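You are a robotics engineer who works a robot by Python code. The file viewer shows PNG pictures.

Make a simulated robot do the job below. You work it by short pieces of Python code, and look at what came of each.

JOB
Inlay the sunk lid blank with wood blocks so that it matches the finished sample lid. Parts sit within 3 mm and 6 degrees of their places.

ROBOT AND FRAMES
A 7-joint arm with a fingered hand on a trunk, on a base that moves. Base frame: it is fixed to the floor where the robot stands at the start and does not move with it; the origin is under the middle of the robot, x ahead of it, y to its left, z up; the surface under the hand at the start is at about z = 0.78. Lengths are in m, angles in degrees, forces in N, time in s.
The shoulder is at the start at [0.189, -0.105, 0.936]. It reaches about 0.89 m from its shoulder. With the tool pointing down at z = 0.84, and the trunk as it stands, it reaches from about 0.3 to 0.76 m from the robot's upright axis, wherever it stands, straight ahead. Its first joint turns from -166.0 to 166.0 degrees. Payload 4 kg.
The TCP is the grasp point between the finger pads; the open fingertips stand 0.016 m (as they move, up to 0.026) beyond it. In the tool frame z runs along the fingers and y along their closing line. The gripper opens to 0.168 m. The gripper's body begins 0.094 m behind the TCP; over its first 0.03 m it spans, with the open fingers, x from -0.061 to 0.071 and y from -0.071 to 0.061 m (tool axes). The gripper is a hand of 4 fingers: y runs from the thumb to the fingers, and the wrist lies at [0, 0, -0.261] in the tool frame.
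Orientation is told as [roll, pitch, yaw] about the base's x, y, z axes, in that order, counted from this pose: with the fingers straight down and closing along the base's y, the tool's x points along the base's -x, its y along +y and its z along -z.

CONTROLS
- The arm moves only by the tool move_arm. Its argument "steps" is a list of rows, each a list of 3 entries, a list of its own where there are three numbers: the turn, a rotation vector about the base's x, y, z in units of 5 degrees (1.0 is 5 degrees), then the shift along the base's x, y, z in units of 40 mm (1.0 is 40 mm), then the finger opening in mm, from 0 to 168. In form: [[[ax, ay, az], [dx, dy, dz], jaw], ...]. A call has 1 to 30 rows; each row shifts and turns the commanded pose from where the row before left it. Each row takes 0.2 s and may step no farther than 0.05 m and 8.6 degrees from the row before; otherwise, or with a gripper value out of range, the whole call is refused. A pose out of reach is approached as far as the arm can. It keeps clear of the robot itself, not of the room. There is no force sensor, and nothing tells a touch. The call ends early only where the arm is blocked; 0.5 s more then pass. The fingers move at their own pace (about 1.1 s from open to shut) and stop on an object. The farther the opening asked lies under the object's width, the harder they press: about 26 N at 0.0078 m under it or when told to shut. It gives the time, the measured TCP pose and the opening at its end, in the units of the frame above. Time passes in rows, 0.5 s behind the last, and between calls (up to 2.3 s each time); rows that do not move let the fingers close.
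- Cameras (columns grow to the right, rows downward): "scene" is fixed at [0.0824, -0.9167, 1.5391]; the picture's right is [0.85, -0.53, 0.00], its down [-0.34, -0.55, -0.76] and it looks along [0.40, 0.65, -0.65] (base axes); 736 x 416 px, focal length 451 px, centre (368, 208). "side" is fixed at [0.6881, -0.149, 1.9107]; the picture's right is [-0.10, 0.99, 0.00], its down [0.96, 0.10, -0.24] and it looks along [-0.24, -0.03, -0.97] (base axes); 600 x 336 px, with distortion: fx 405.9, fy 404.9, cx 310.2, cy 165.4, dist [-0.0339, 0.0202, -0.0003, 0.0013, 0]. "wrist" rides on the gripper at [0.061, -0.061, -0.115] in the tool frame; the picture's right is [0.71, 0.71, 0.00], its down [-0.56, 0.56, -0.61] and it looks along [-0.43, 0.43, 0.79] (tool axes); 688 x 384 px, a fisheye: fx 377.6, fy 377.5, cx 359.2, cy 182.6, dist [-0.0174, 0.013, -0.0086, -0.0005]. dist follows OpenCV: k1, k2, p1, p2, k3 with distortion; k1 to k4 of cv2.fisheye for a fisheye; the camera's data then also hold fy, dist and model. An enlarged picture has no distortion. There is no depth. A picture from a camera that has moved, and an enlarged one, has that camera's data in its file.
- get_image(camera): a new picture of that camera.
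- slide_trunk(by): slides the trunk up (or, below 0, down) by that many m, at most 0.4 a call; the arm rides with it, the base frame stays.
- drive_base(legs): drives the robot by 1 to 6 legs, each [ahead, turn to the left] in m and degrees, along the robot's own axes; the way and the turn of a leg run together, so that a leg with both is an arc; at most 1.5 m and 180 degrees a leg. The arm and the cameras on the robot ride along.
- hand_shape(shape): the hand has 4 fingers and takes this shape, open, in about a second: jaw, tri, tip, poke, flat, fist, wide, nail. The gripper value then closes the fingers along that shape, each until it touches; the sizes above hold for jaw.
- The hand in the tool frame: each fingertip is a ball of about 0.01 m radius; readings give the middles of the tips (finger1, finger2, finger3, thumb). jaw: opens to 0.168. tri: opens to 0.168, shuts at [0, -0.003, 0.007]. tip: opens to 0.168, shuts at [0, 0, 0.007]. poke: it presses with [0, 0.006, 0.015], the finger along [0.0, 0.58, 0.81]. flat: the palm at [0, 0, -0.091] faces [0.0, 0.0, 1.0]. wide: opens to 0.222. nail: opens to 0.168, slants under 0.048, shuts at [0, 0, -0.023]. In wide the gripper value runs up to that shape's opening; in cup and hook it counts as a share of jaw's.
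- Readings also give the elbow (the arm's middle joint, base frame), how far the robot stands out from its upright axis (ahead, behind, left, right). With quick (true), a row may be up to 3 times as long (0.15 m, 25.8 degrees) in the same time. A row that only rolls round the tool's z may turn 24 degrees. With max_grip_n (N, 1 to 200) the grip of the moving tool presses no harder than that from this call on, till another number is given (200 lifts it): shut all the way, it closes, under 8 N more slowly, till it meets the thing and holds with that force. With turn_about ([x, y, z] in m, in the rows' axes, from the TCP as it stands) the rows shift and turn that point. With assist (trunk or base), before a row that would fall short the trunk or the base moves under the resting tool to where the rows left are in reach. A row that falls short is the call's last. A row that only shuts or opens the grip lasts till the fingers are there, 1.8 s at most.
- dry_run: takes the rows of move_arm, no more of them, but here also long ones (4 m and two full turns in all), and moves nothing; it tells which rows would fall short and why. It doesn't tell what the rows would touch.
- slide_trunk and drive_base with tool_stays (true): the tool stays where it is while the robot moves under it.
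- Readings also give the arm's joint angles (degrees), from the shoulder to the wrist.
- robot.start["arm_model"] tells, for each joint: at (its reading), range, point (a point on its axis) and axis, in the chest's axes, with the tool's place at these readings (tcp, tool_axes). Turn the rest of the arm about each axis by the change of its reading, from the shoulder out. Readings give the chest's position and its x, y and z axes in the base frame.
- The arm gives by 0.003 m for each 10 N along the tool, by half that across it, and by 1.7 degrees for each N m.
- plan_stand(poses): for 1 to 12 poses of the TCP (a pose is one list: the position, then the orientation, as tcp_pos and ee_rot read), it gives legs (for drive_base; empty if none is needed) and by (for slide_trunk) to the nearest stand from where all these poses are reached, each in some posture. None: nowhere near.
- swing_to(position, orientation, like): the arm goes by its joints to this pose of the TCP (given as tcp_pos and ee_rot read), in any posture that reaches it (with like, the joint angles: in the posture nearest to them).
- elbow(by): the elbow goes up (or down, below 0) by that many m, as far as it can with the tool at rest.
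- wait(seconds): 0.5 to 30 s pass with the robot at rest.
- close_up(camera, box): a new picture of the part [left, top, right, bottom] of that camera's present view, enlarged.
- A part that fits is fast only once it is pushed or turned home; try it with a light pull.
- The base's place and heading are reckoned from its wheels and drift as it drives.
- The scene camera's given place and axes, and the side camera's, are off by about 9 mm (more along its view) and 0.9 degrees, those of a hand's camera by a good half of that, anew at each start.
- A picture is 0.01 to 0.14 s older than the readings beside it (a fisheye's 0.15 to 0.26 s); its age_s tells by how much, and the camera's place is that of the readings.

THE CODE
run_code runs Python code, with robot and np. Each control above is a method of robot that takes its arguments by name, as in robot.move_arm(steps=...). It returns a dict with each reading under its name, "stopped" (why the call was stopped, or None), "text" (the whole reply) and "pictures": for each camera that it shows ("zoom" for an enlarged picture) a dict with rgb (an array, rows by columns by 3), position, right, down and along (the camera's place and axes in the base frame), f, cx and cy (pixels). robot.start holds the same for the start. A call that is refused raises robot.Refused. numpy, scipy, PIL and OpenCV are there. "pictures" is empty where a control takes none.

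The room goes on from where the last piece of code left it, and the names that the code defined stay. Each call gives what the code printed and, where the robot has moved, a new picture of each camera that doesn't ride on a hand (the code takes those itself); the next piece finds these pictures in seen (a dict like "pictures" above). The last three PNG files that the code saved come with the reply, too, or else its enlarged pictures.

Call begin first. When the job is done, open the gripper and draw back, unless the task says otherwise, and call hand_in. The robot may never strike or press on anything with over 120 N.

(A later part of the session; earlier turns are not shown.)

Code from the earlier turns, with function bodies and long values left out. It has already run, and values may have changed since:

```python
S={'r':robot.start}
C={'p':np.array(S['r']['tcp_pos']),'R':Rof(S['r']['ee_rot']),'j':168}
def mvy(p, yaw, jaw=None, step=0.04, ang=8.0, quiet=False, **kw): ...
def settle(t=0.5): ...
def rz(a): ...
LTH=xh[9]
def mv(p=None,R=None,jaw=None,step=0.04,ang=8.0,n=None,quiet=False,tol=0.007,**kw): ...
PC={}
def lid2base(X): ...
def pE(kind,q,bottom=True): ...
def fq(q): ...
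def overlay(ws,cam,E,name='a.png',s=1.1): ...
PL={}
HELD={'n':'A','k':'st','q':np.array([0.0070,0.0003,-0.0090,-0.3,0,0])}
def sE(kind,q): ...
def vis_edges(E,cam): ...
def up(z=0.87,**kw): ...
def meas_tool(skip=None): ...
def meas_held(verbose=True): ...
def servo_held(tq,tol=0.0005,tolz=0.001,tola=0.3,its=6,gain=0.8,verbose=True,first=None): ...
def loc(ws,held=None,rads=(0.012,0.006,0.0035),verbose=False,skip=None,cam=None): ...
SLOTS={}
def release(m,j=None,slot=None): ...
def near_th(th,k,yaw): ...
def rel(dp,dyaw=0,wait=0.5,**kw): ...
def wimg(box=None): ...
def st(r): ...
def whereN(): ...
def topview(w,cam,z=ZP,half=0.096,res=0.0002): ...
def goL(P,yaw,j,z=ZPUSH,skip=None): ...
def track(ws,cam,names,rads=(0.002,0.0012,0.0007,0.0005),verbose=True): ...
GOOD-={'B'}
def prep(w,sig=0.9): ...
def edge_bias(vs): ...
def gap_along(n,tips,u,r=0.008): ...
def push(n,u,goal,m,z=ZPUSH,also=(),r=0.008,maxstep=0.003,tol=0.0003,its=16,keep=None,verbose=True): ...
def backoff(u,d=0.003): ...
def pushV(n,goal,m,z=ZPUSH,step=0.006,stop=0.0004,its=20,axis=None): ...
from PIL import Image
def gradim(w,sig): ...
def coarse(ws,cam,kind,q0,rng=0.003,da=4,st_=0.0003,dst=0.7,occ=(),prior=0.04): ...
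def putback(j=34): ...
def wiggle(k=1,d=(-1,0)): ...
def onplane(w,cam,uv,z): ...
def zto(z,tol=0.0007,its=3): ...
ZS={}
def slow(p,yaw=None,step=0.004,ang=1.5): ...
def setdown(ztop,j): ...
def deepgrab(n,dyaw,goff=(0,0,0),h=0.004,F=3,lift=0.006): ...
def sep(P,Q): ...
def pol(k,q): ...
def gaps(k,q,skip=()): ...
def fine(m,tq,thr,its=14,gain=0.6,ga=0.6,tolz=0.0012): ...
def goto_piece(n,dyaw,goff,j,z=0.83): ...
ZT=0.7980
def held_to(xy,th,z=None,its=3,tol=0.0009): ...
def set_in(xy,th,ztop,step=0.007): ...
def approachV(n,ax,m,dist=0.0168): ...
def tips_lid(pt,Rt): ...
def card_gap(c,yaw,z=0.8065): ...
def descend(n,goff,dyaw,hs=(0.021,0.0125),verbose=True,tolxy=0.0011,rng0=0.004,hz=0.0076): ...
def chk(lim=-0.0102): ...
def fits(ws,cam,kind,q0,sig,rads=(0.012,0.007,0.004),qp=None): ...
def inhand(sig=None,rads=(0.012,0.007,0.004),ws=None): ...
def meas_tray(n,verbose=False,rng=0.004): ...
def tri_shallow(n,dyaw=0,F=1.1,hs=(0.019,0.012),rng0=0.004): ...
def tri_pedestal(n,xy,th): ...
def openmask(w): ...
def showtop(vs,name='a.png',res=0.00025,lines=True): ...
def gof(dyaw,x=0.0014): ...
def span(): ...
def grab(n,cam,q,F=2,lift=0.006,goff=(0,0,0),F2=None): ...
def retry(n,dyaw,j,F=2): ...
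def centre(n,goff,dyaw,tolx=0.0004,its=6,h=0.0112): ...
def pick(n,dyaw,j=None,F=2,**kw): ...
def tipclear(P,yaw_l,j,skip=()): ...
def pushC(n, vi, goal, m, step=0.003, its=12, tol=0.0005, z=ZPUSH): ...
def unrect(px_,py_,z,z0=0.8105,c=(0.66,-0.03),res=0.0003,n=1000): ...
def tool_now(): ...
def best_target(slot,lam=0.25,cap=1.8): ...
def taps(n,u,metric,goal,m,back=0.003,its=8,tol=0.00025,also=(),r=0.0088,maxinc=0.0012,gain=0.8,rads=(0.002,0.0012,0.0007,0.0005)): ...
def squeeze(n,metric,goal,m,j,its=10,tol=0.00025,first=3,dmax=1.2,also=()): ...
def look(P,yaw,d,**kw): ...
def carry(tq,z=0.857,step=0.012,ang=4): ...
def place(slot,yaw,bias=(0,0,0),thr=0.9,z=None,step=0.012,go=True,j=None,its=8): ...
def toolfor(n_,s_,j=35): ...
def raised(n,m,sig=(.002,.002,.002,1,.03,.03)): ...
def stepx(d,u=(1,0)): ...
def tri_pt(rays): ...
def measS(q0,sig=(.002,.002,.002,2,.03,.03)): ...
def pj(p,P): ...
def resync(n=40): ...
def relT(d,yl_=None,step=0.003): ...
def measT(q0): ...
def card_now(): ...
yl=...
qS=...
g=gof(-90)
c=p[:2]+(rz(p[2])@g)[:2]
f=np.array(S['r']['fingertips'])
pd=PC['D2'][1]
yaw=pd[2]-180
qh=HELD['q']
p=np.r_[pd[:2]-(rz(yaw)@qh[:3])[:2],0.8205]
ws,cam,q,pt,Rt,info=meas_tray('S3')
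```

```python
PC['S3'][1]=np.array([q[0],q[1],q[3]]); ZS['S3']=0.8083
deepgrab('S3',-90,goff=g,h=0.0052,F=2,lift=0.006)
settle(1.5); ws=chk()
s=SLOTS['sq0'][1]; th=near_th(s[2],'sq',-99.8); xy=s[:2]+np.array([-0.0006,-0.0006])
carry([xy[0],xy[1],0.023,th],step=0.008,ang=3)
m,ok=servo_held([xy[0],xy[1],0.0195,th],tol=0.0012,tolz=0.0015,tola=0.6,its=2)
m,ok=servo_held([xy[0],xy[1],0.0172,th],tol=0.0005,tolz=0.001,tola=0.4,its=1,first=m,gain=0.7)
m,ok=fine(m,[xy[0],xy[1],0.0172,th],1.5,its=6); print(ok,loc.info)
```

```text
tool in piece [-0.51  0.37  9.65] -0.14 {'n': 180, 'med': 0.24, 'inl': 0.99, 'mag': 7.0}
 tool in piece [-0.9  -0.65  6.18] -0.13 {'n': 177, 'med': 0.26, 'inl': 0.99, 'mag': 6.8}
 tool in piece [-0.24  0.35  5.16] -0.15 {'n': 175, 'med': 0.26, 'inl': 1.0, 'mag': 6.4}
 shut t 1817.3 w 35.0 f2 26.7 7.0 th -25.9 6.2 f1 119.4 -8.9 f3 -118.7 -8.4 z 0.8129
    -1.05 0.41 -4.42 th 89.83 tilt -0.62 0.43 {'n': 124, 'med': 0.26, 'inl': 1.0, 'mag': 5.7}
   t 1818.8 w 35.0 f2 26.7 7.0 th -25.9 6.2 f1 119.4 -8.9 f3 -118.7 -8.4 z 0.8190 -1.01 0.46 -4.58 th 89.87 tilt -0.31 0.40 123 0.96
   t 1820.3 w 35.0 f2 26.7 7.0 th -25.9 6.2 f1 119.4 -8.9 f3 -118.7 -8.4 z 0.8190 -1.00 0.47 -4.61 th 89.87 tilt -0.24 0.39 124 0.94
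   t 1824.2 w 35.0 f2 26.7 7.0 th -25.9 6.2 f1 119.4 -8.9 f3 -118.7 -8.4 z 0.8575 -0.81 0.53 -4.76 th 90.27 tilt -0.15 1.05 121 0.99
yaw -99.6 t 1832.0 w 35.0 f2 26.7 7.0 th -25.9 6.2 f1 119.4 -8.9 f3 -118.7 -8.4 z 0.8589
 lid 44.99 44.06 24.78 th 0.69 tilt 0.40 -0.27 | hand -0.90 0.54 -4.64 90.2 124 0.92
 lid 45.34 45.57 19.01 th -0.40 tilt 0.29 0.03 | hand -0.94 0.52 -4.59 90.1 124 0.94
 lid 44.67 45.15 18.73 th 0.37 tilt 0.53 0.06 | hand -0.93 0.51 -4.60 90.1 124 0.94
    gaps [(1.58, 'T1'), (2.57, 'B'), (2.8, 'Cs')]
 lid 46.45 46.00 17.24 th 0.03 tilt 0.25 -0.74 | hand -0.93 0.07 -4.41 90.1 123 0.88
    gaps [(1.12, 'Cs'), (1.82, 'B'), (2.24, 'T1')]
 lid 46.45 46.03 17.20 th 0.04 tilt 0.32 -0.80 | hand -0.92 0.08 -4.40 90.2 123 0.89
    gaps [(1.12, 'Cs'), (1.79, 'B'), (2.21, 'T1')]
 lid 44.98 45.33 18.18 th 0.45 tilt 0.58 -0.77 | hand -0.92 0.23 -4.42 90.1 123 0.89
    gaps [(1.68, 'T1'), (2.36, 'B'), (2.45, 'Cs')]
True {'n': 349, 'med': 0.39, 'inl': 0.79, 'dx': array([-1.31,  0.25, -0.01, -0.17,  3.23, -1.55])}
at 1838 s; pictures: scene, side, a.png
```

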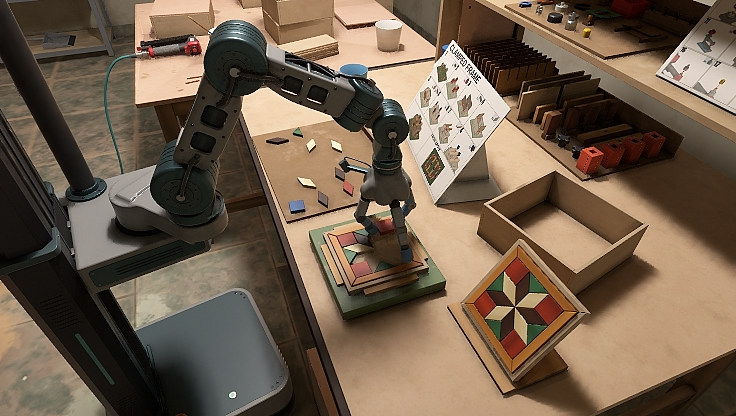

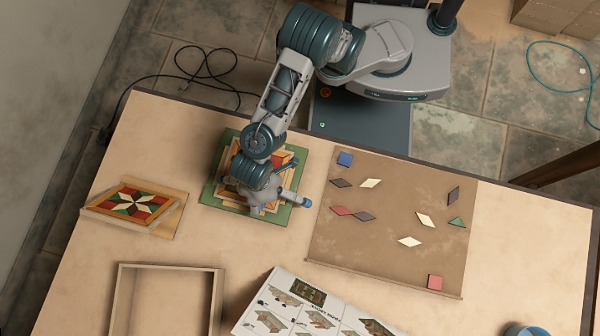

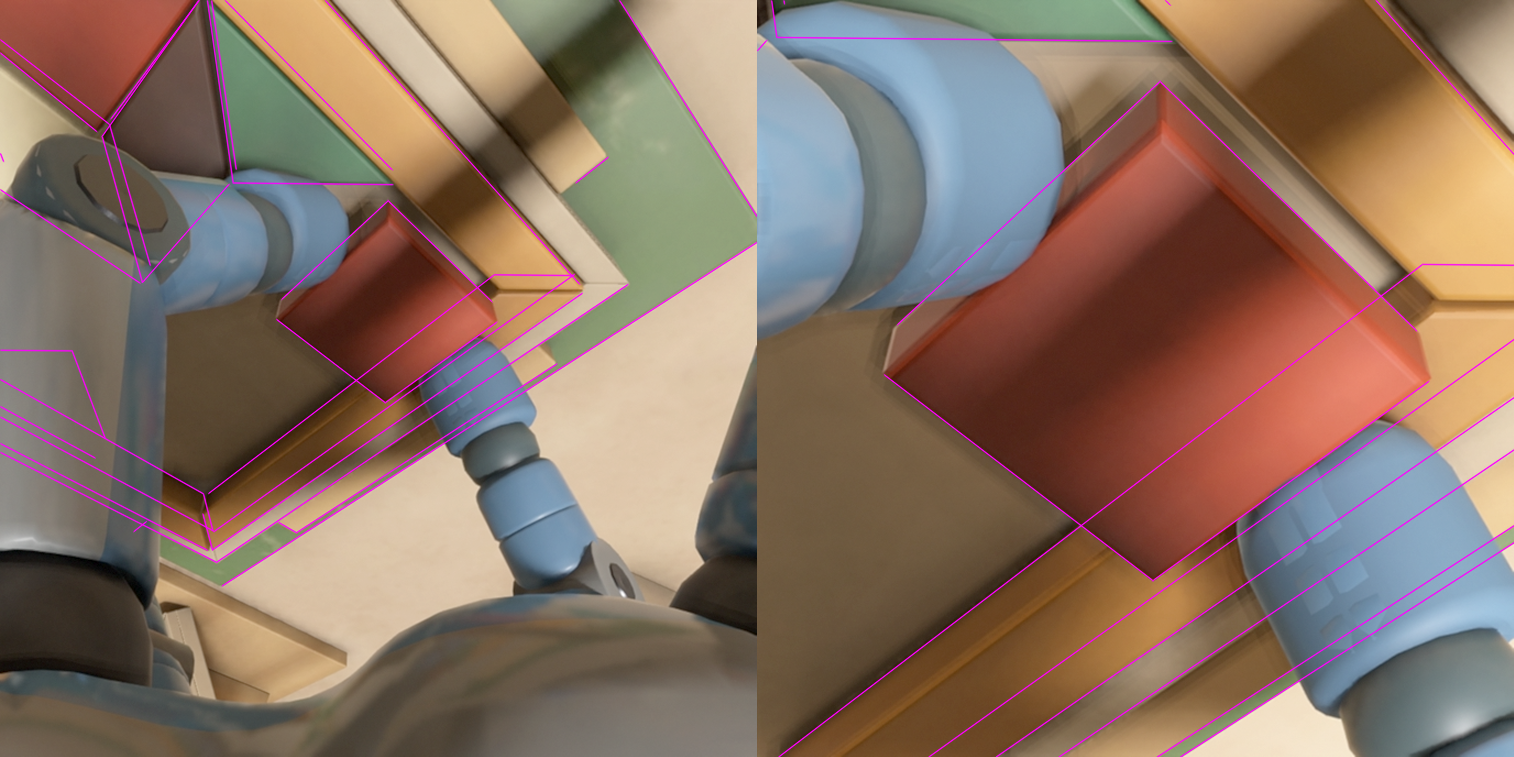

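```python
ws,cam=release(m,slot='sq0',j=48); ZS.pop('S3',None); print(gaps('sq',PL['S3'][1],skip=('S3',)))
```

```text
S3 44.62 45.24 4.00 th 0.40 tilt 0.00 0.00 n 162 med 0.07 inl 0.99 | off -1.56 -0.93 (1.81) 0.40 deg
 release shift in hand axes 0.02 -0.43, -0.05 deg; fall 14.2; cam moved [ 0.16 -0.39 -1.35]
[(1.48, 'T1'), (2.47, 'B'), (2.84, 'Cs')]
at 1840 s; pictures: scene, side, b.png
```

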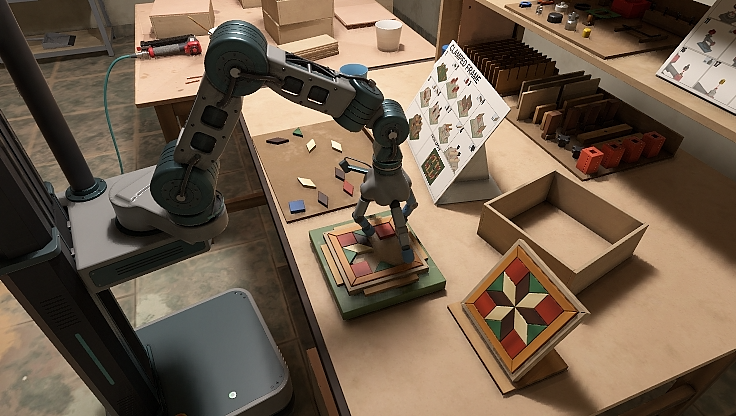

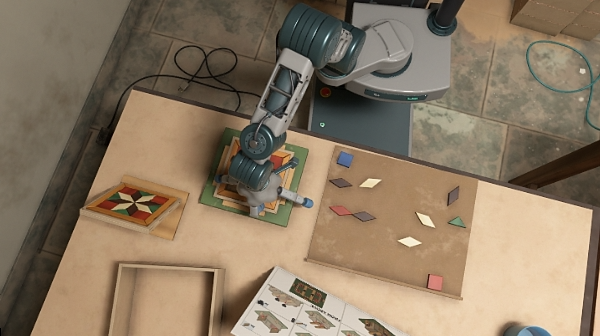

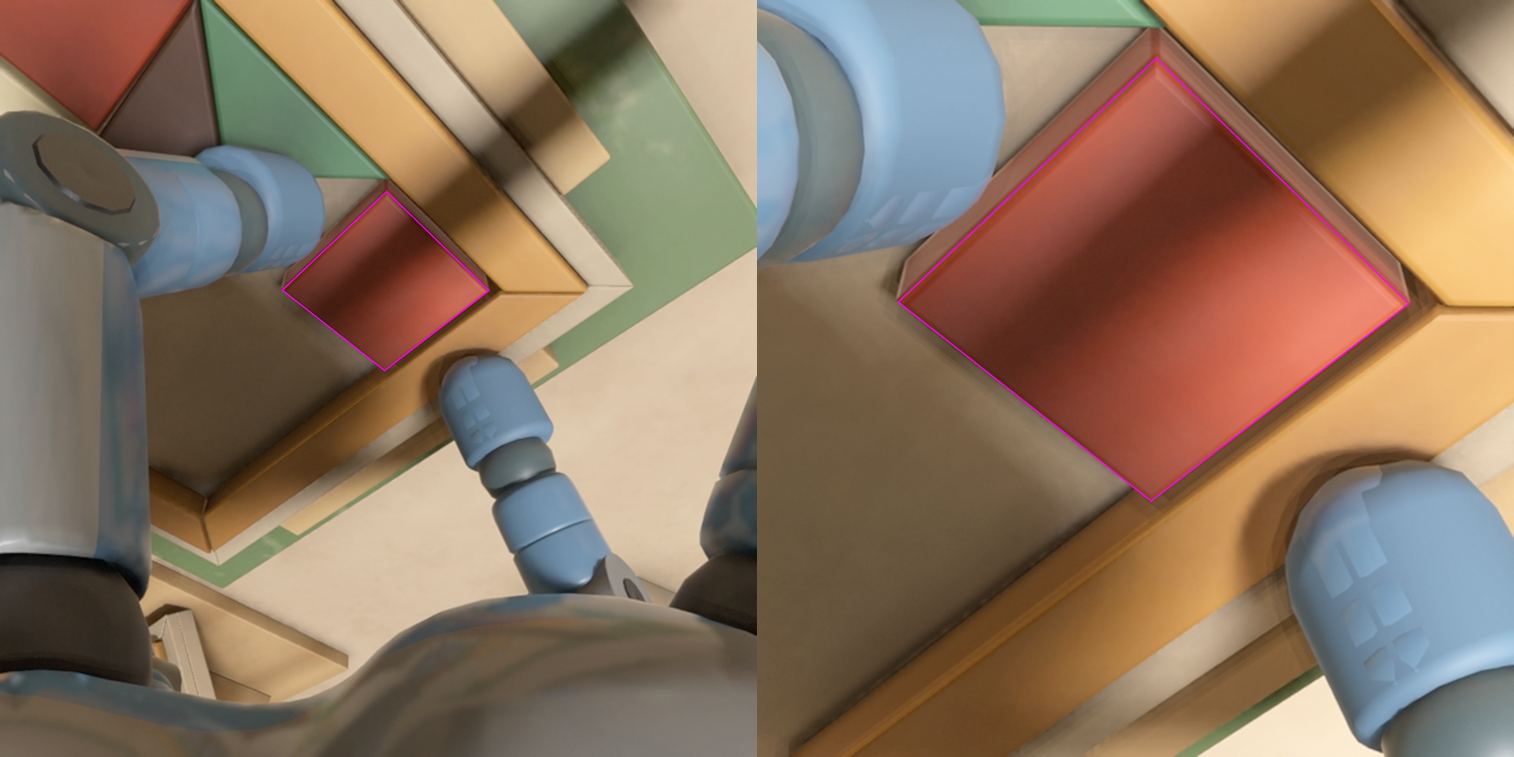

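```python
def corner_push(n,sx,sy,goal,j=6):
    q=PL[n][1]; u=np.array([sx,sy])/np.sqrt(2); corner=q[:2]-np.array([sx,sy])*0.01865
    yl=np.degrees(np.arctan2(-sy,-sx)); yl=min([yl+360*i for i in (-1,0,1)],key=lambda y:abs(y+110))
    half=j/2000+0.0093; a=half*np.sqrt(2)-0.0088; P=corner+np.array([sx,sy])*(a-0.0088)/2-u*(0.0014+0.003)
    print(P,yl,tipclear(P,yl,j)); rel([0,0,0.008],step=0.004,wait=0); mv(n=1,quiet=True,max_grip_n=10)
    m=goL(P,LTH+yl,j); GOOD.discard(n); track(m[0],m[1],[n])
    m=push(n,u,np.array(goal)@u,m,r=0.0088,maxstep=0.0012,its=9,tol=0.0003); overlay(m[0],m[1],pE('sq',PL[n][1],False)); return m
m=corner_push('S3',1,1,(0.0473,0.0474))
```

```text
[0.02275122 0.02337705] -135.0 [(10.9, 'S3'), (11.0, 'S3'), (15.4, 'D4'), (15.5, 'T1')]
at [23.29 23.02 16.08] {'n': 362, 'med': 0.57, 'inl': 0.59, 'dx': array([ 1.03,  0.05,  1.67, -5.08, -3.36,  1.49])}
S3 44.80 45.66 4.00 th 0.36 tilt 0.00 0.00 n 70 med 0.05 inl 0.99 | off -1.37 -0.51 (1.46) 0.36 deg
 tool [24.2 25.1 16.3] gap 1.2 lag 0.6 -> 44.80 45.47 4.00 th 0.28 tilt 0.00 | off -1.38 -0.70 (1.54) 0.28 deg
 tool [25.9 26.5 16.3] gap -0.8 lag -0.4 -> 44.75 45.44 4.00 th 0.40 tilt 0.00 | off -1.43 -0.73 (1.60) 0.40 deg
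 tool [27.3 26.5 15.9] gap -2.5 lag -0.2 -> 44.97 45.43 4.00 th 0.20 tilt 0.00 | off -1.20 -0.75 (1.41) 0.20 deg
 tool [28.5 27.3 16.2] gap -2.6 lag -0.4 -> 46.02 46.23 4.00 th 0.32 tilt 0.00 | off -0.15 0.06 (0.16) 0.32 deg
 tool [28.9 28.3 15.2] gap -2.1 lag -0.4 -> 46.94 47.25 4.00 th -0.34 tilt 0.0 | off 0.77 1.07 (1.32) -0.34 deg
 tool [29.2 29.  15.1] gap -2.2 lag -0.7 -> 47.20 47.80 4.00 th -0.32 tilt 0.0 | off 1.03 1.63 (1.93) -0.32 deg
at 1853 s; pictures: scene, side, a.png
```

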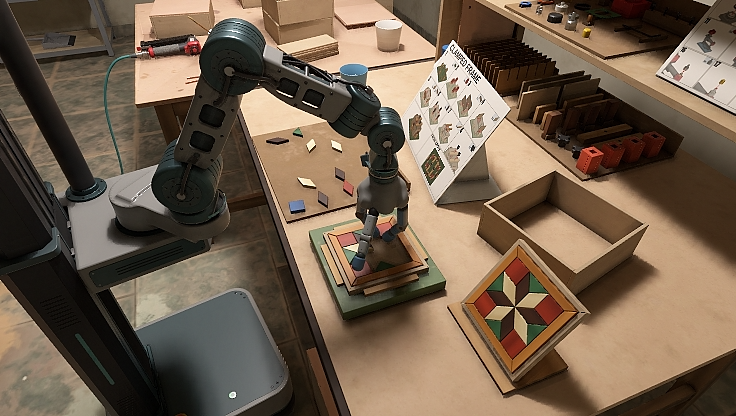

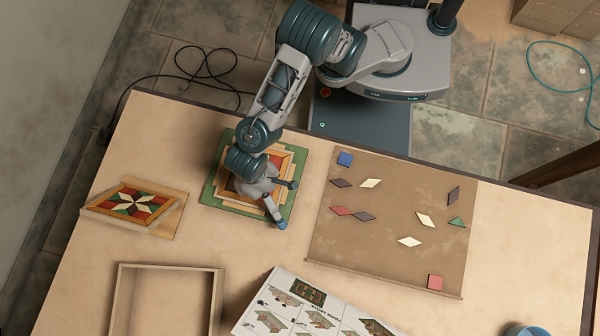

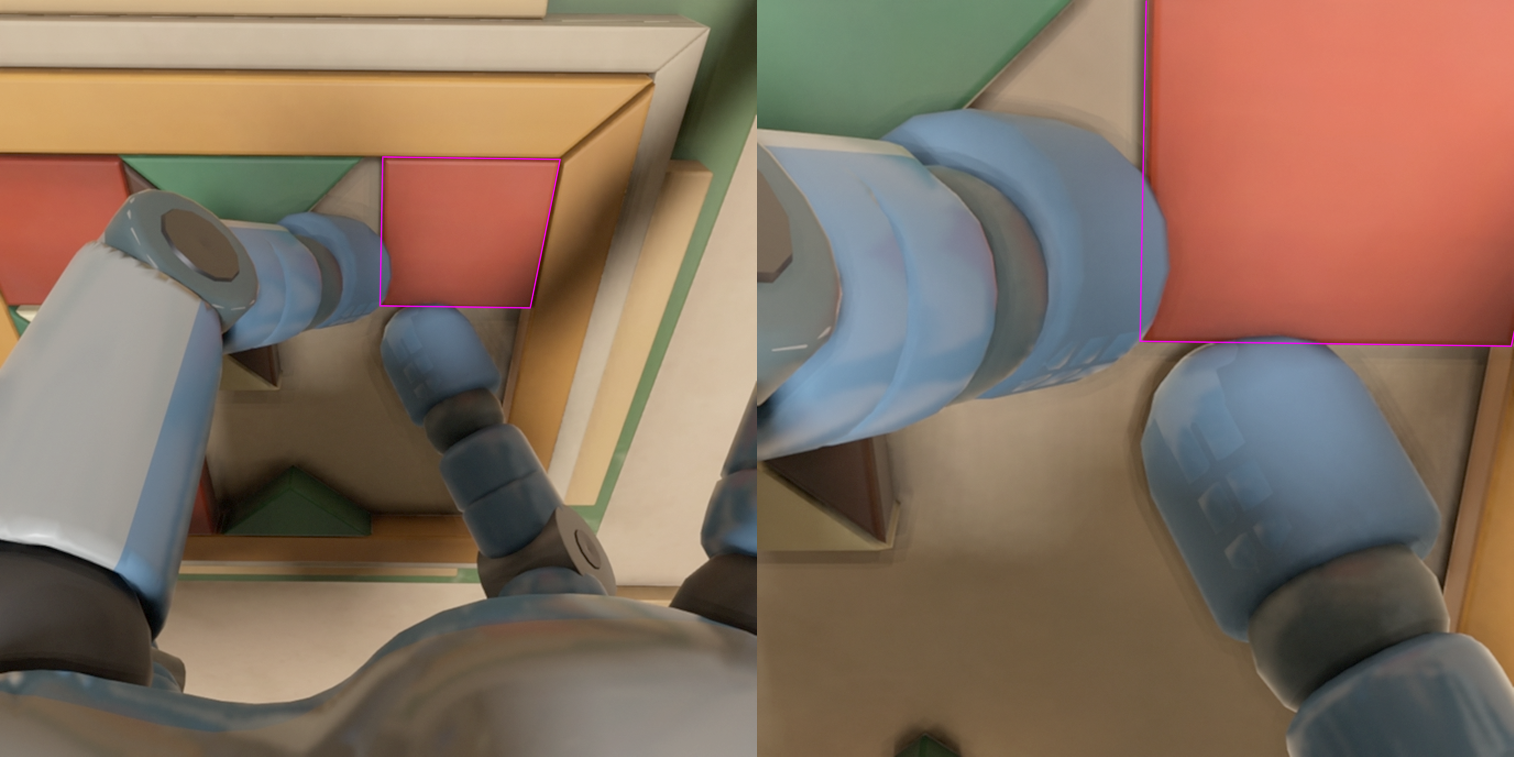

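```python
backoff((1,1)); GOOD.add('S3')
g=gof(0); p=PC['S4'][1]; print(p,card_gap(p[:2],p[2]))
mvy([0.52,-0.05,0.87],-60,jaw=45,quiet=True,tol=0.01); mvy([0.62,0.17,0.87],p[2],quiet=True,tol=0.01)
goto_piece('S4',0,g,45,z=0.835)
ws,cam,q,pt,Rt,info=meas_tray('S4'); print(fq(q),info,card_now()); overlay(ws,cam,vis_edges(sE('sq',q),cam))
```

```text
[ 0.68811015  0.17795169 -7.11086065] [222, 15, 210, 19, 216, 65, 195]
clear [(78.7, 'C3'), (130.4, 'C2'), (152.7, 'T4')] yaw -7.1
689.85 179.93 797.96 th -6.89 tilt 0.00 0.00 {'n': 162, 'med': 0.16, 'inl': 0.96, 'mag': 4.9} [np.float64(238.6), np.float64(129.1), np.float64(31.0), np.float64(119.3)]
at 1863 s; pictures: scene, side, a.png
```

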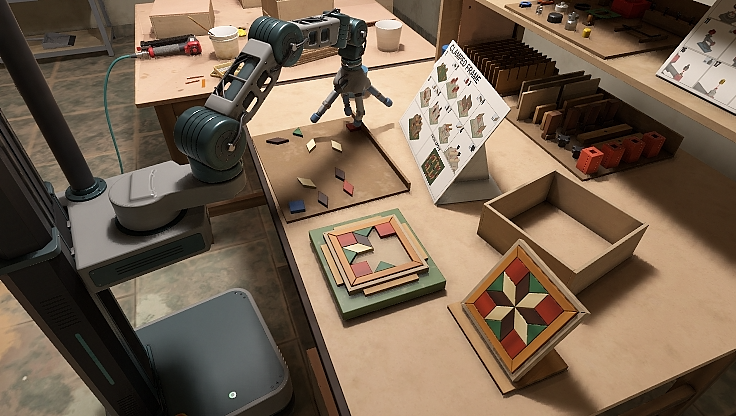

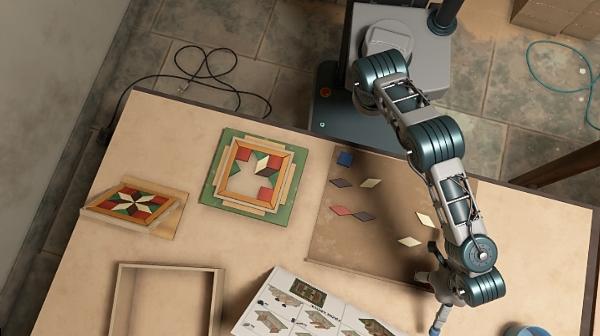

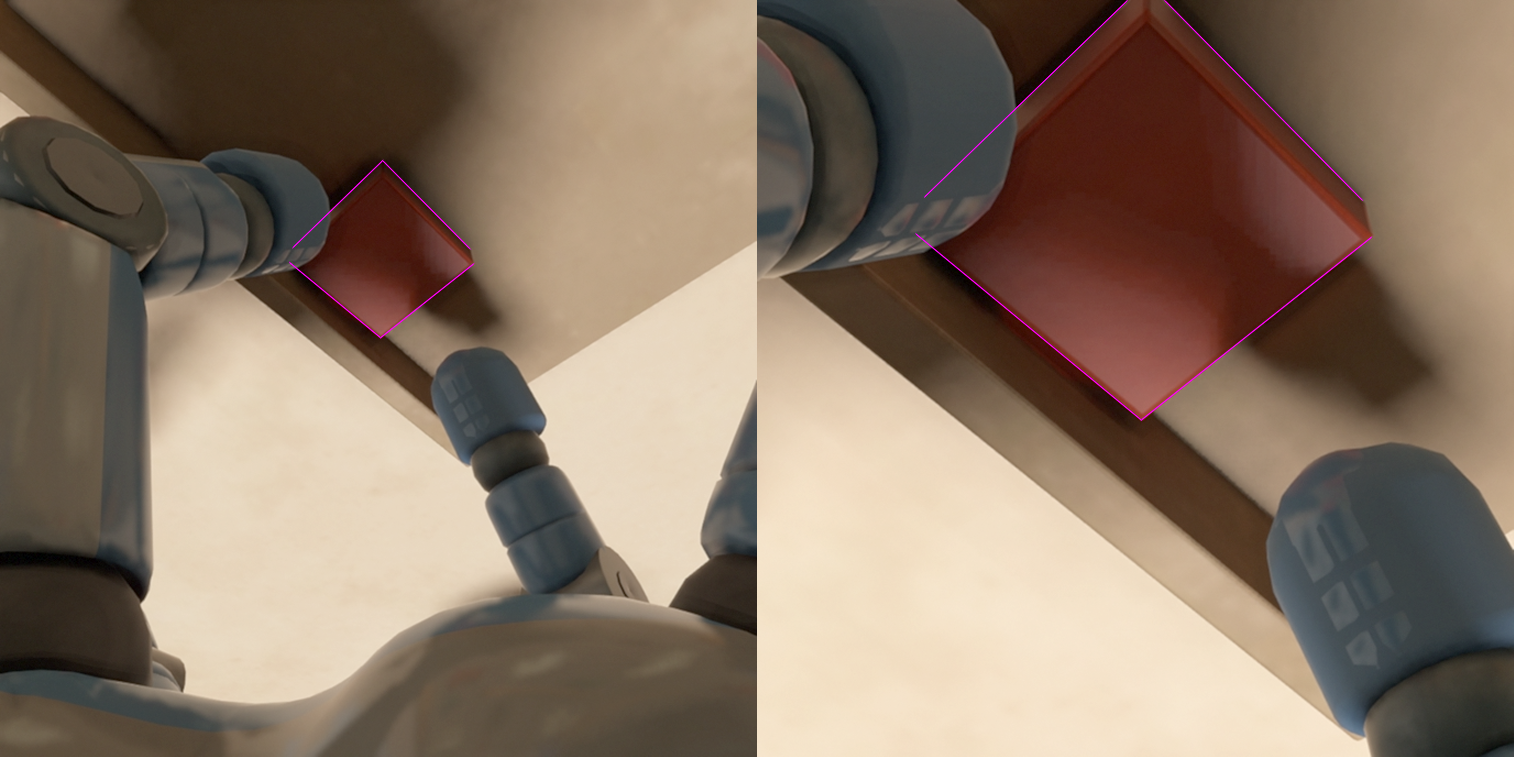

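```python
PC['S4'][1]=np.array([q[0],q[1],q[3]])
ws,cam,q=descend('S4',g,0,hz=0.0095); ws,cam,q=centre('S4',g,0,h=0.0085,tolx=0.0008,its=5); print(st(S['r']),card_now())
grab('S4',cam,q,F=1.3,goff=g,lift=0.002)
ws=slow(C['p']+[-0.02,0,0.002],step=0.004)
ws=slow([C['p'][0],C['p'][1],0.8205],step=0.002)
pd=PC['C3'][1]; yaw=pd[2]-180; qh=HELD['q']; p=np.r_[pd[:2]-(rz(yaw)@qh[:3])[:2],0.8205]
ws=slow(p,yaw,step=0.008,ang=3)
held_to(pd[:2],pd[2]-180,its=2,tol=0.0015)
setdown(ZT+0.0093,45)
ws,cam,q,pt,Rt,info=meas_tray('S4'); print(fq(q),info); overlay(ws,cam,vis_edges(sE('sq',q),cam))
```

```text
tool in piece [-3.37 -1.75 38.07] 0.16 z 0.8360 jump [-0. -0. -0.] 161 0.94
 tool in piece [-1.5  -0.89 20.21] 0.09 z 0.8189 jump [-0.1  0.8  0.1] 167 0.86
 tool in piece [-0.09 -0.03 20.95] 0.07 z 0.8190 jump [-0.  -1.2  0. ] 168 0.82
 tool in piece [ 0.43  1.03 14.32] -0.39 z 0.8123 jump [-0.1  1.  -0.2] 165 0.88
 tool in piece [ 1.03 -0.38  9.74] 0.1 z 0.8080 jump [-0.9 -0.4  0. ] 176 0.9
 tool in piece [ 1.03 -0.37  9.73] -0.1 z 0.8080 178 0.89
 tool in piece [-0.3  -0.78  8.73] -0.13 z 0.8070 181 0.91
t 1868.9 w 43.5 f2 32.5 7.2 th -32.1 6.6 f1 124.6 -12.7 f3 -123.9 -12.3 z 0.8074 [np.float64(221.2), np.float64(111.6), np.float64(13.3), np.float64(101.8)]
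 shut t 1870.8 w 33.5 f2 27.4 7.4 th -26.5 7.4 f1 122.0 -11.3 f3 -122.2 -11.2 z 0.8074
 seat t 1873.0 w 34.3 f2 25.2 7.6 th -26.5 7.4 f1 122.0 -11.3 f3 -122.2 -11.2 z 0.8070
    -1.29 -0.47 -8.50 th -0.69 tilt -0.15 0.25 {'n': 124, 'med': 0.19, 'inl': 0.87, 'mag': 4.7}
   t 1875.8 w 33.8 f2 25.2 7.6 th -26.5 7.4 f1 122.0 -11.3 f3 -122.2 -11.2 z 0.8089 -1.37 -0.52 -8.74 th -0.78 tilt 0.23 0.32 124 0.91
   t 1876.9 w 33.8 f2 25.2 7.6 th -26.5 7.4 f1 122.0 -11.3 f3 -122.2 -11.2 z 0.8105 -1.36 -0.53 -8.79 th -0.80 tilt 0.47 0.32 128 0.96
   t 1879.1 w 33.8 f2 25.2 7.6 th -26.5 7.4 f1 122.0 -11.3 f3 -122.2 -11.2 z 0.8113 -1.34 -0.49 -8.86 th -0.75 tilt 0.30 0.57 128 0.98
   t 1880.9 w 33.8 f2 25.2 7.6 th -26.5 7.4 f1 122.0 -11.3 f3 -122.2 -11.2 z 0.8220 -1.27 -0.45 -9.05 th -0.83 tilt 0.51 0.45 128 0.95
   t 1887.3 w 33.8 f2 25.2 7.6 th -26.5 7.4 f1 122.0 -11.3 f3 -122.2 -11.2 z 0.8233 -1.09 -0.36 -9.36 th -0.69 tilt 0.69 0.43 128 0.95
  held 589.75 108.39 814.31 th -90.30 tilt 0.12 -0.77
   t 1888.5 w 33.8 f2 25.2 7.6 th -26.5 7.4 f1 122.0 -11.3 f3 -122.2 -11.2 z 0.8226 -1.06 -0.36 -9.37 th -0.62 tilt 0.73 0.55 128 0.94
  held 588.41 106.50 813.35 th -90.26 tilt 0.19 -0.78
down 587.82 104.63 807.45 th -90.50 tilt 0.19 -0.41 t 1890.1 w 33.8 f2 25.2 7.6 th -26.5 7.4 f1 122.0 -11.3 f3 -122.2 -11.2 z 0.8166
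587.86 104.72 807.51 th -90.60 tilt 0.00 -0.00 {'n': 172, 'med': 0.23, 'inl': 0.97, 'mag': 3.4}
at 1892 s; pictures: scene, side, a.png
```

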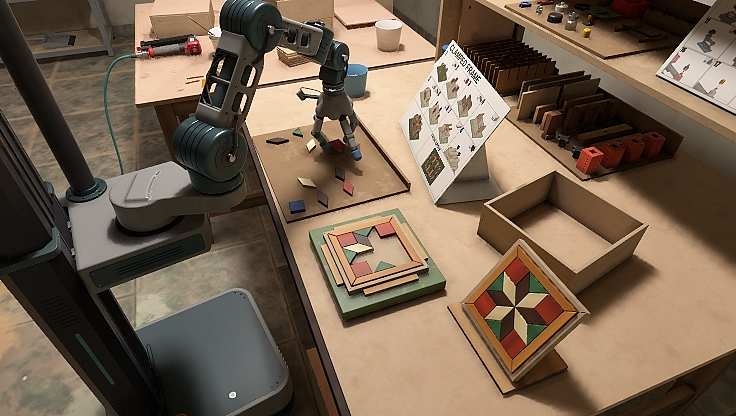

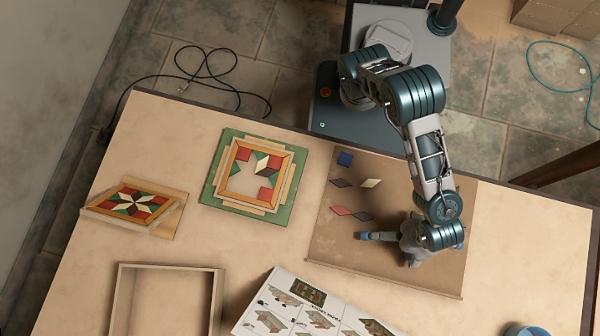

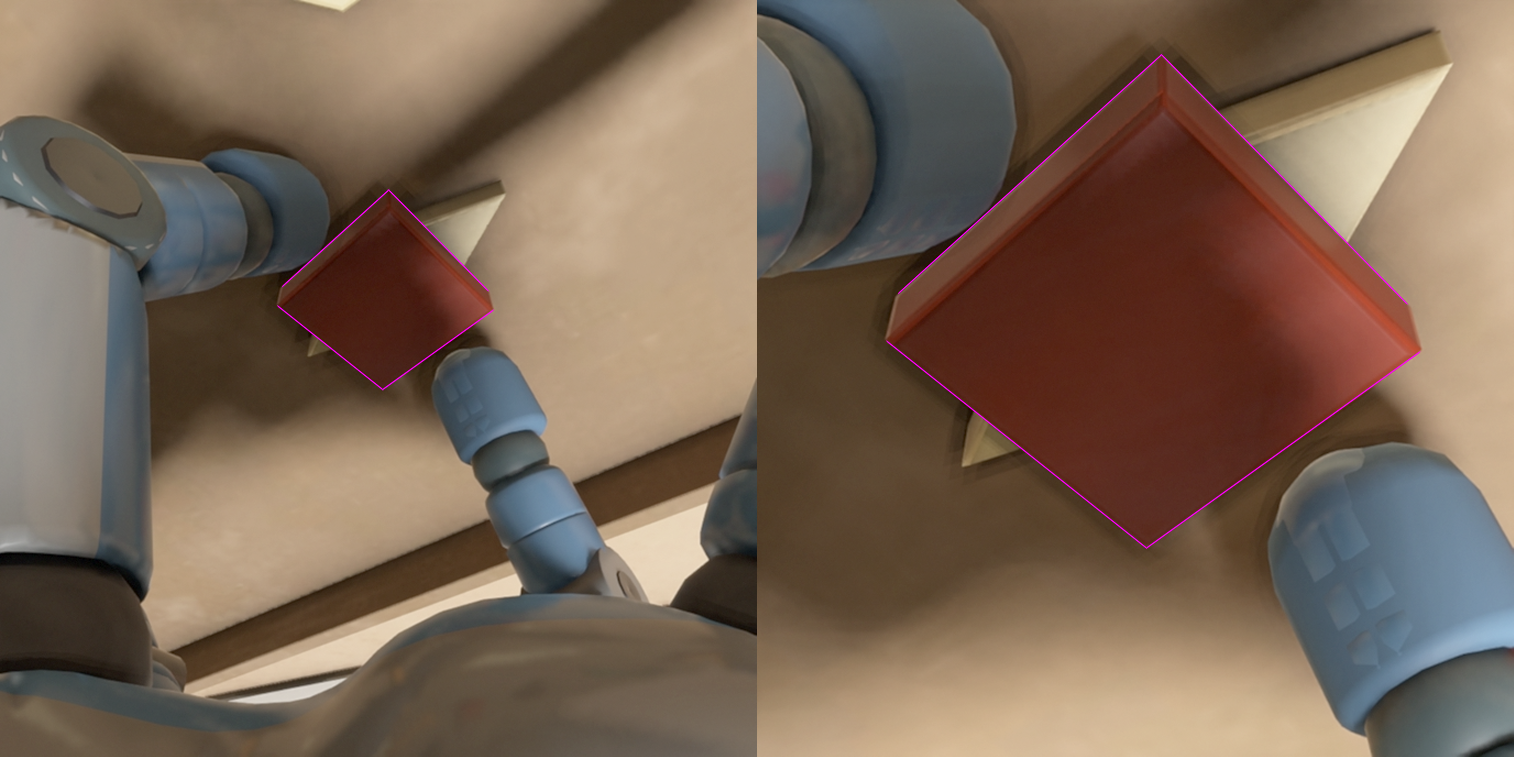

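```python
def deep_place(slot,yaw,bias,thr,z=0.0172,its=6,step=0.008):
    k=HELD['k']; s=SLOTS[slot][1]; th=near_th(s[2]+bias[2],k,yaw); xy=s[:2]+np.array(bias[:2])/1000
    carry([xy[0],xy[1],z+0.006,th],step=step,ang=3)
    m,ok=servo_held([xy[0],xy[1],z+0.002,th],tol=0.0012,tolz=0.0015,tola=0.6,its=2)
    m,ok=servo_held([xy[0],xy[1],z,th],tol=0.0005,tolz=0.001,tola=0.4,its=1,first=m,gain=0.7)
    m,ok=fine(m,[xy[0],xy[1],z,th],thr,its=its); print(ok,loc.info); return m,ok
PC['S4'][1]=np.array([q[0],q[1],q[3]]); ZS['S4']=0.8075
deepgrab('S4',0,goff=g,h=0.0055,F=2,lift=0.006)
m,ok=deep_place('sq3',-99.8,(-0.4,0.7,0),1.2)
```

```text
tool in piece [-0.2   0.39  8.95] -0.94 {'n': 172, 'med': 0.21, 'inl': 0.96, 'mag': 3.4}
 tool in piece [-0.59  0.78  6.34] -0.21 {'n': 171, 'med': 0.25, 'inl': 0.98, 'mag': 3.5}
 tool in piece [-1.19 -0.05  5.25] 0.3 {'n': 172, 'med': 0.23, 'inl': 0.99, 'mag': 3.6}
 tool in piece [-0.06 -0.75  5.11] -0.22 {'n': 173, 'med': 0.24, 'inl': 0.98, 'mag': 3.5}
 shut t 1897.1 w 33.1 f2 27.0 7.0 th -27.4 6.9 f1 119.3 -7.9 f3 -118.3 -7.6 z 0.8130
    -1.40 -0.41 -4.89 th -0.47 tilt 0.47 0.46 {'n': 126, 'med': 0.2, 'inl': 0.96, 'mag': 3.2}
   t 1898.6 w 33.1 f2 27.0 7.0 th -27.4 6.9 f1 119.3 -7.9 f3 -118.3 -7.6 z 0.8185 -1.31 -0.38 -4.99 th -0.26 tilt 0.68 0.72 126 0.94
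   t 1906.9 w 33.1 f2 27.0 7.0 th -27.4 6.9 f1 119.3 -7.9 f3 -118.3 -7.6 z 0.8572 -1.33 -0.22 -5.02 th -0.45 tilt 0.08 0.58 126 0.94
yaw -99.5 t 1916.5 w 33.1 f2 27.0 7.0 th -27.4 6.9 f1 119.3 -7.9 f3 -118.3 -7.6 z 0.8577
 lid 43.57 -44.44 24.88 th -89.45 tilt 0.15 -0.48 | hand -1.38 -0.34 -4.85 -0.2 126 0.86
 lid 44.81 -44.12 19.45 th -89.97 tilt 0.10 -0.51 | hand -1.41 -0.39 -4.75 -0.3 126 0.78
 lid 46.96 -45.87 19.04 th -90.10 tilt -0.07 -0.46 | hand -1.42 -0.39 -4.75 -0.3 126 0.76
 lid 45.96 -45.69 18.71 th -90.22 tilt -0.15 -0.79 | hand -1.43 -0.48 -4.68 -0.4 126 0.76
    gaps [(1.29, 'Ds'), (1.58, 'Cs'), (2.31, 'T2')]
 lid 45.77 -45.79 18.53 th -90.12 tilt -0.15 -1.37 | hand -1.42 -0.56 -4.56 -0.4 126 0.78
    gaps [(1.22, 'Ds'), (1.81, 'Cs'), (2.1, 'T2')]
 lid 44.93 -45.63 18.73 th -89.98 tilt -0.08 -1.50 | hand -1.42 -0.49 -4.52 -0.3 126 0.75
    gaps [(1.4, 'Ds'), (1.62, 'T2'), (2.69, 'Cs')]
 lid 45.10 -45.68 18.62 th -89.96 tilt -0.08 -1.92 | hand -1.46 -0.79 -4.31 -0.4 126 0.77
    gaps [(1.35, 'Ds'), (1.71, 'T2'), (2.53, 'Cs')]
 lid 45.02 -45.62 18.49 th -89.96 tilt -0.08 -2.23 | hand -1.45 -0.80 -4.35 -0.4 126 0.77
    gaps [(1.41, 'Ds'), (1.69, 'T2'), (2.61, 'Cs')]
 lid 46.12 -45.45 18.06 th -90.27 tilt -0.29 -2.70 | hand -1.49 -1.41 -4.09 -0.4 125 0.8
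    gaps [(1.41, 'Cs'), (1.51, 'Ds'), (2.59, 'T2')]
True {'n': 312, 'med': 0.52, 'inl': 0.68, 'dx': array([-0.54,  0.23,  0.97,  2.73, -3.45,  0.42])}
at 1926 s; pictures: scene, side, a.png
```

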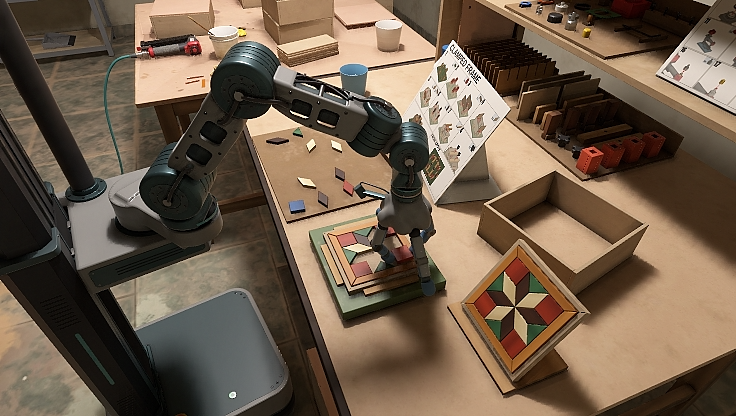

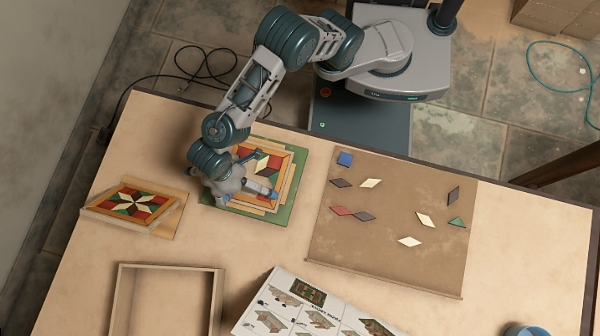

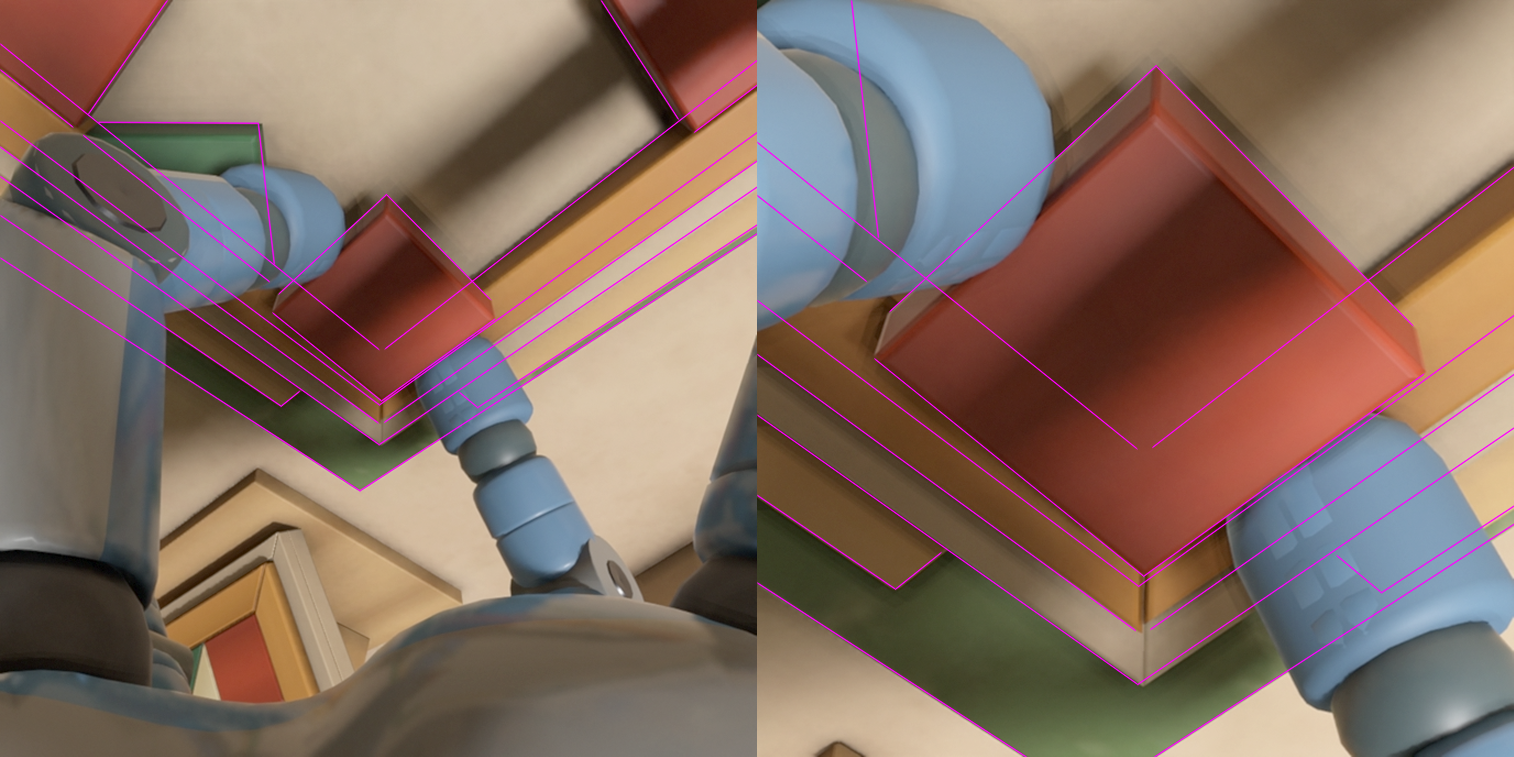

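```python
print(C['p']-np.array(S['r']['tcp_pos']),st(S['r']))
for i in range(4):
    rel([0,0,0.0015],step=0.001); m=meas_held()
    if m[2][2]>0.0190: break
print(C['p']-np.array(S['r']['tcp_pos']),gaps('sq',m[2]))
m,ok=fine(m,[0.0456,-0.0453,m[2][2],-90],1.2,its=5); print(ok)
```

```text
[ 0.00041578 -0.00242543 -0.00578658] t 1925.8 w 34.3 f2 25.2 6.4 th -28.0 6.9 f1 119.3 -7.9 f3 -118.3 -7.6 z 0.8443
 lid 45.37 -45.36 18.31 th -90.15 tilt 0.02 -3.14 | hand -1.48 -1.68 -4.07 -0.3 124 0.77
 lid 45.75 -45.11 18.24 th -90.33 tilt 0.00 -2.48 | hand -1.46 -1.33 -4.41 -0.4 126 0.79
 lid 45.13 -44.93 18.32 th -90.19 tilt 0.08 -1.94 | hand -1.44 -1.05 -4.54 -0.3 124 0.77
 lid 44.34 -44.98 19.46 th -90.01 tilt 0.17 -1.47 | hand -1.41 -0.76 -4.73 -0.3 125 0.77
[ 0.00191578 -0.00282543  0.00051342] [(1.67, 'T2'), (2.07, 'Ds'), (3.28, 'Cs')]
    gaps [(1.67, 'T2'), (2.07, 'Ds'), (3.28, 'Cs')]
 lid 46.23 -44.46 19.25 th -90.08 tilt -0.01 -1.29 | hand -1.44 -0.75 -4.71 -0.4 125 0.79
    gaps [(1.36, 'Cs'), (2.56, 'Ds'), (3.36, 'T2')]
True
at 1931 s; pictures: scene, side, a.png
```

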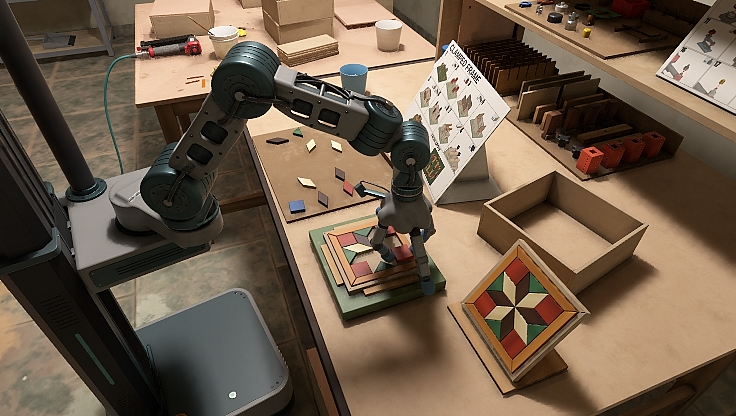

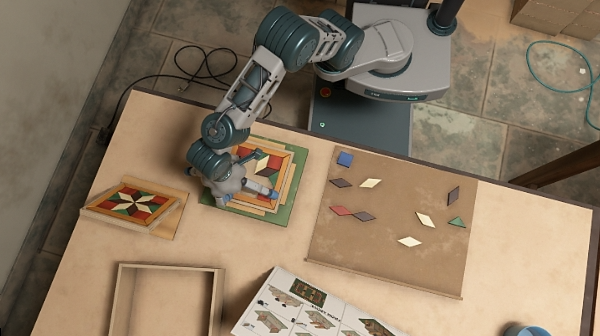

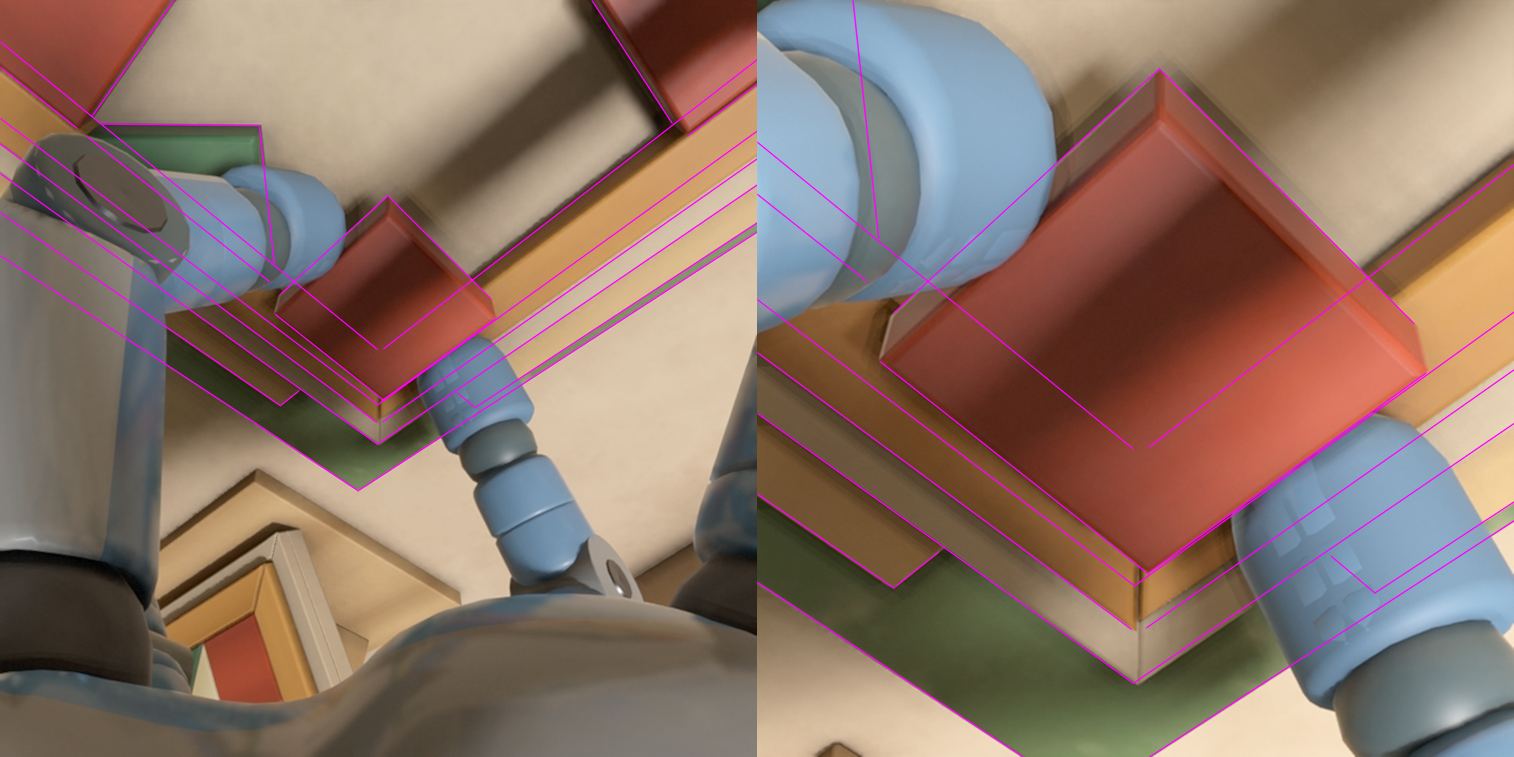

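```python
m,ok=fine(m,[0.0448,-0.0442,m[2][2],-90],1.9,its=5); print(ok)
if ok:
    ws,cam=release(m,slot='sq3',j=48); ZS.pop('S4',None); print(gaps('sq',PL['S4'][1],skip=('S4',)))
```

```text
gaps [(1.36, 'Cs'), (2.56, 'Ds'), (3.36, 'T2')]
 lid 44.78 -44.27 19.22 th -89.96 tilt 0.23 -1.41 | hand -1.39 -0.73 -4.75 -0.3 123 0.76
    gaps [(2.48, 'T2'), (2.76, 'Ds'), (2.85, 'Cs')]
True
S4 45.44 -44.27 4.00 th -90.26 tilt 0.00 0.00 n 173 med 0.22 inl 0.90 | off -0.74 1.91 (2.04) -0.26 deg
 release shift in hand axes -0.08 0.60, -0.30 deg; fall 15.2; cam moved [ 0.06 -0.01  0.05]
[(2.09, 'Cs'), (2.7, 'Ds'), (2.95, 'T2')]
at 1934 s; pictures: scene, side, a.png, b.png
```

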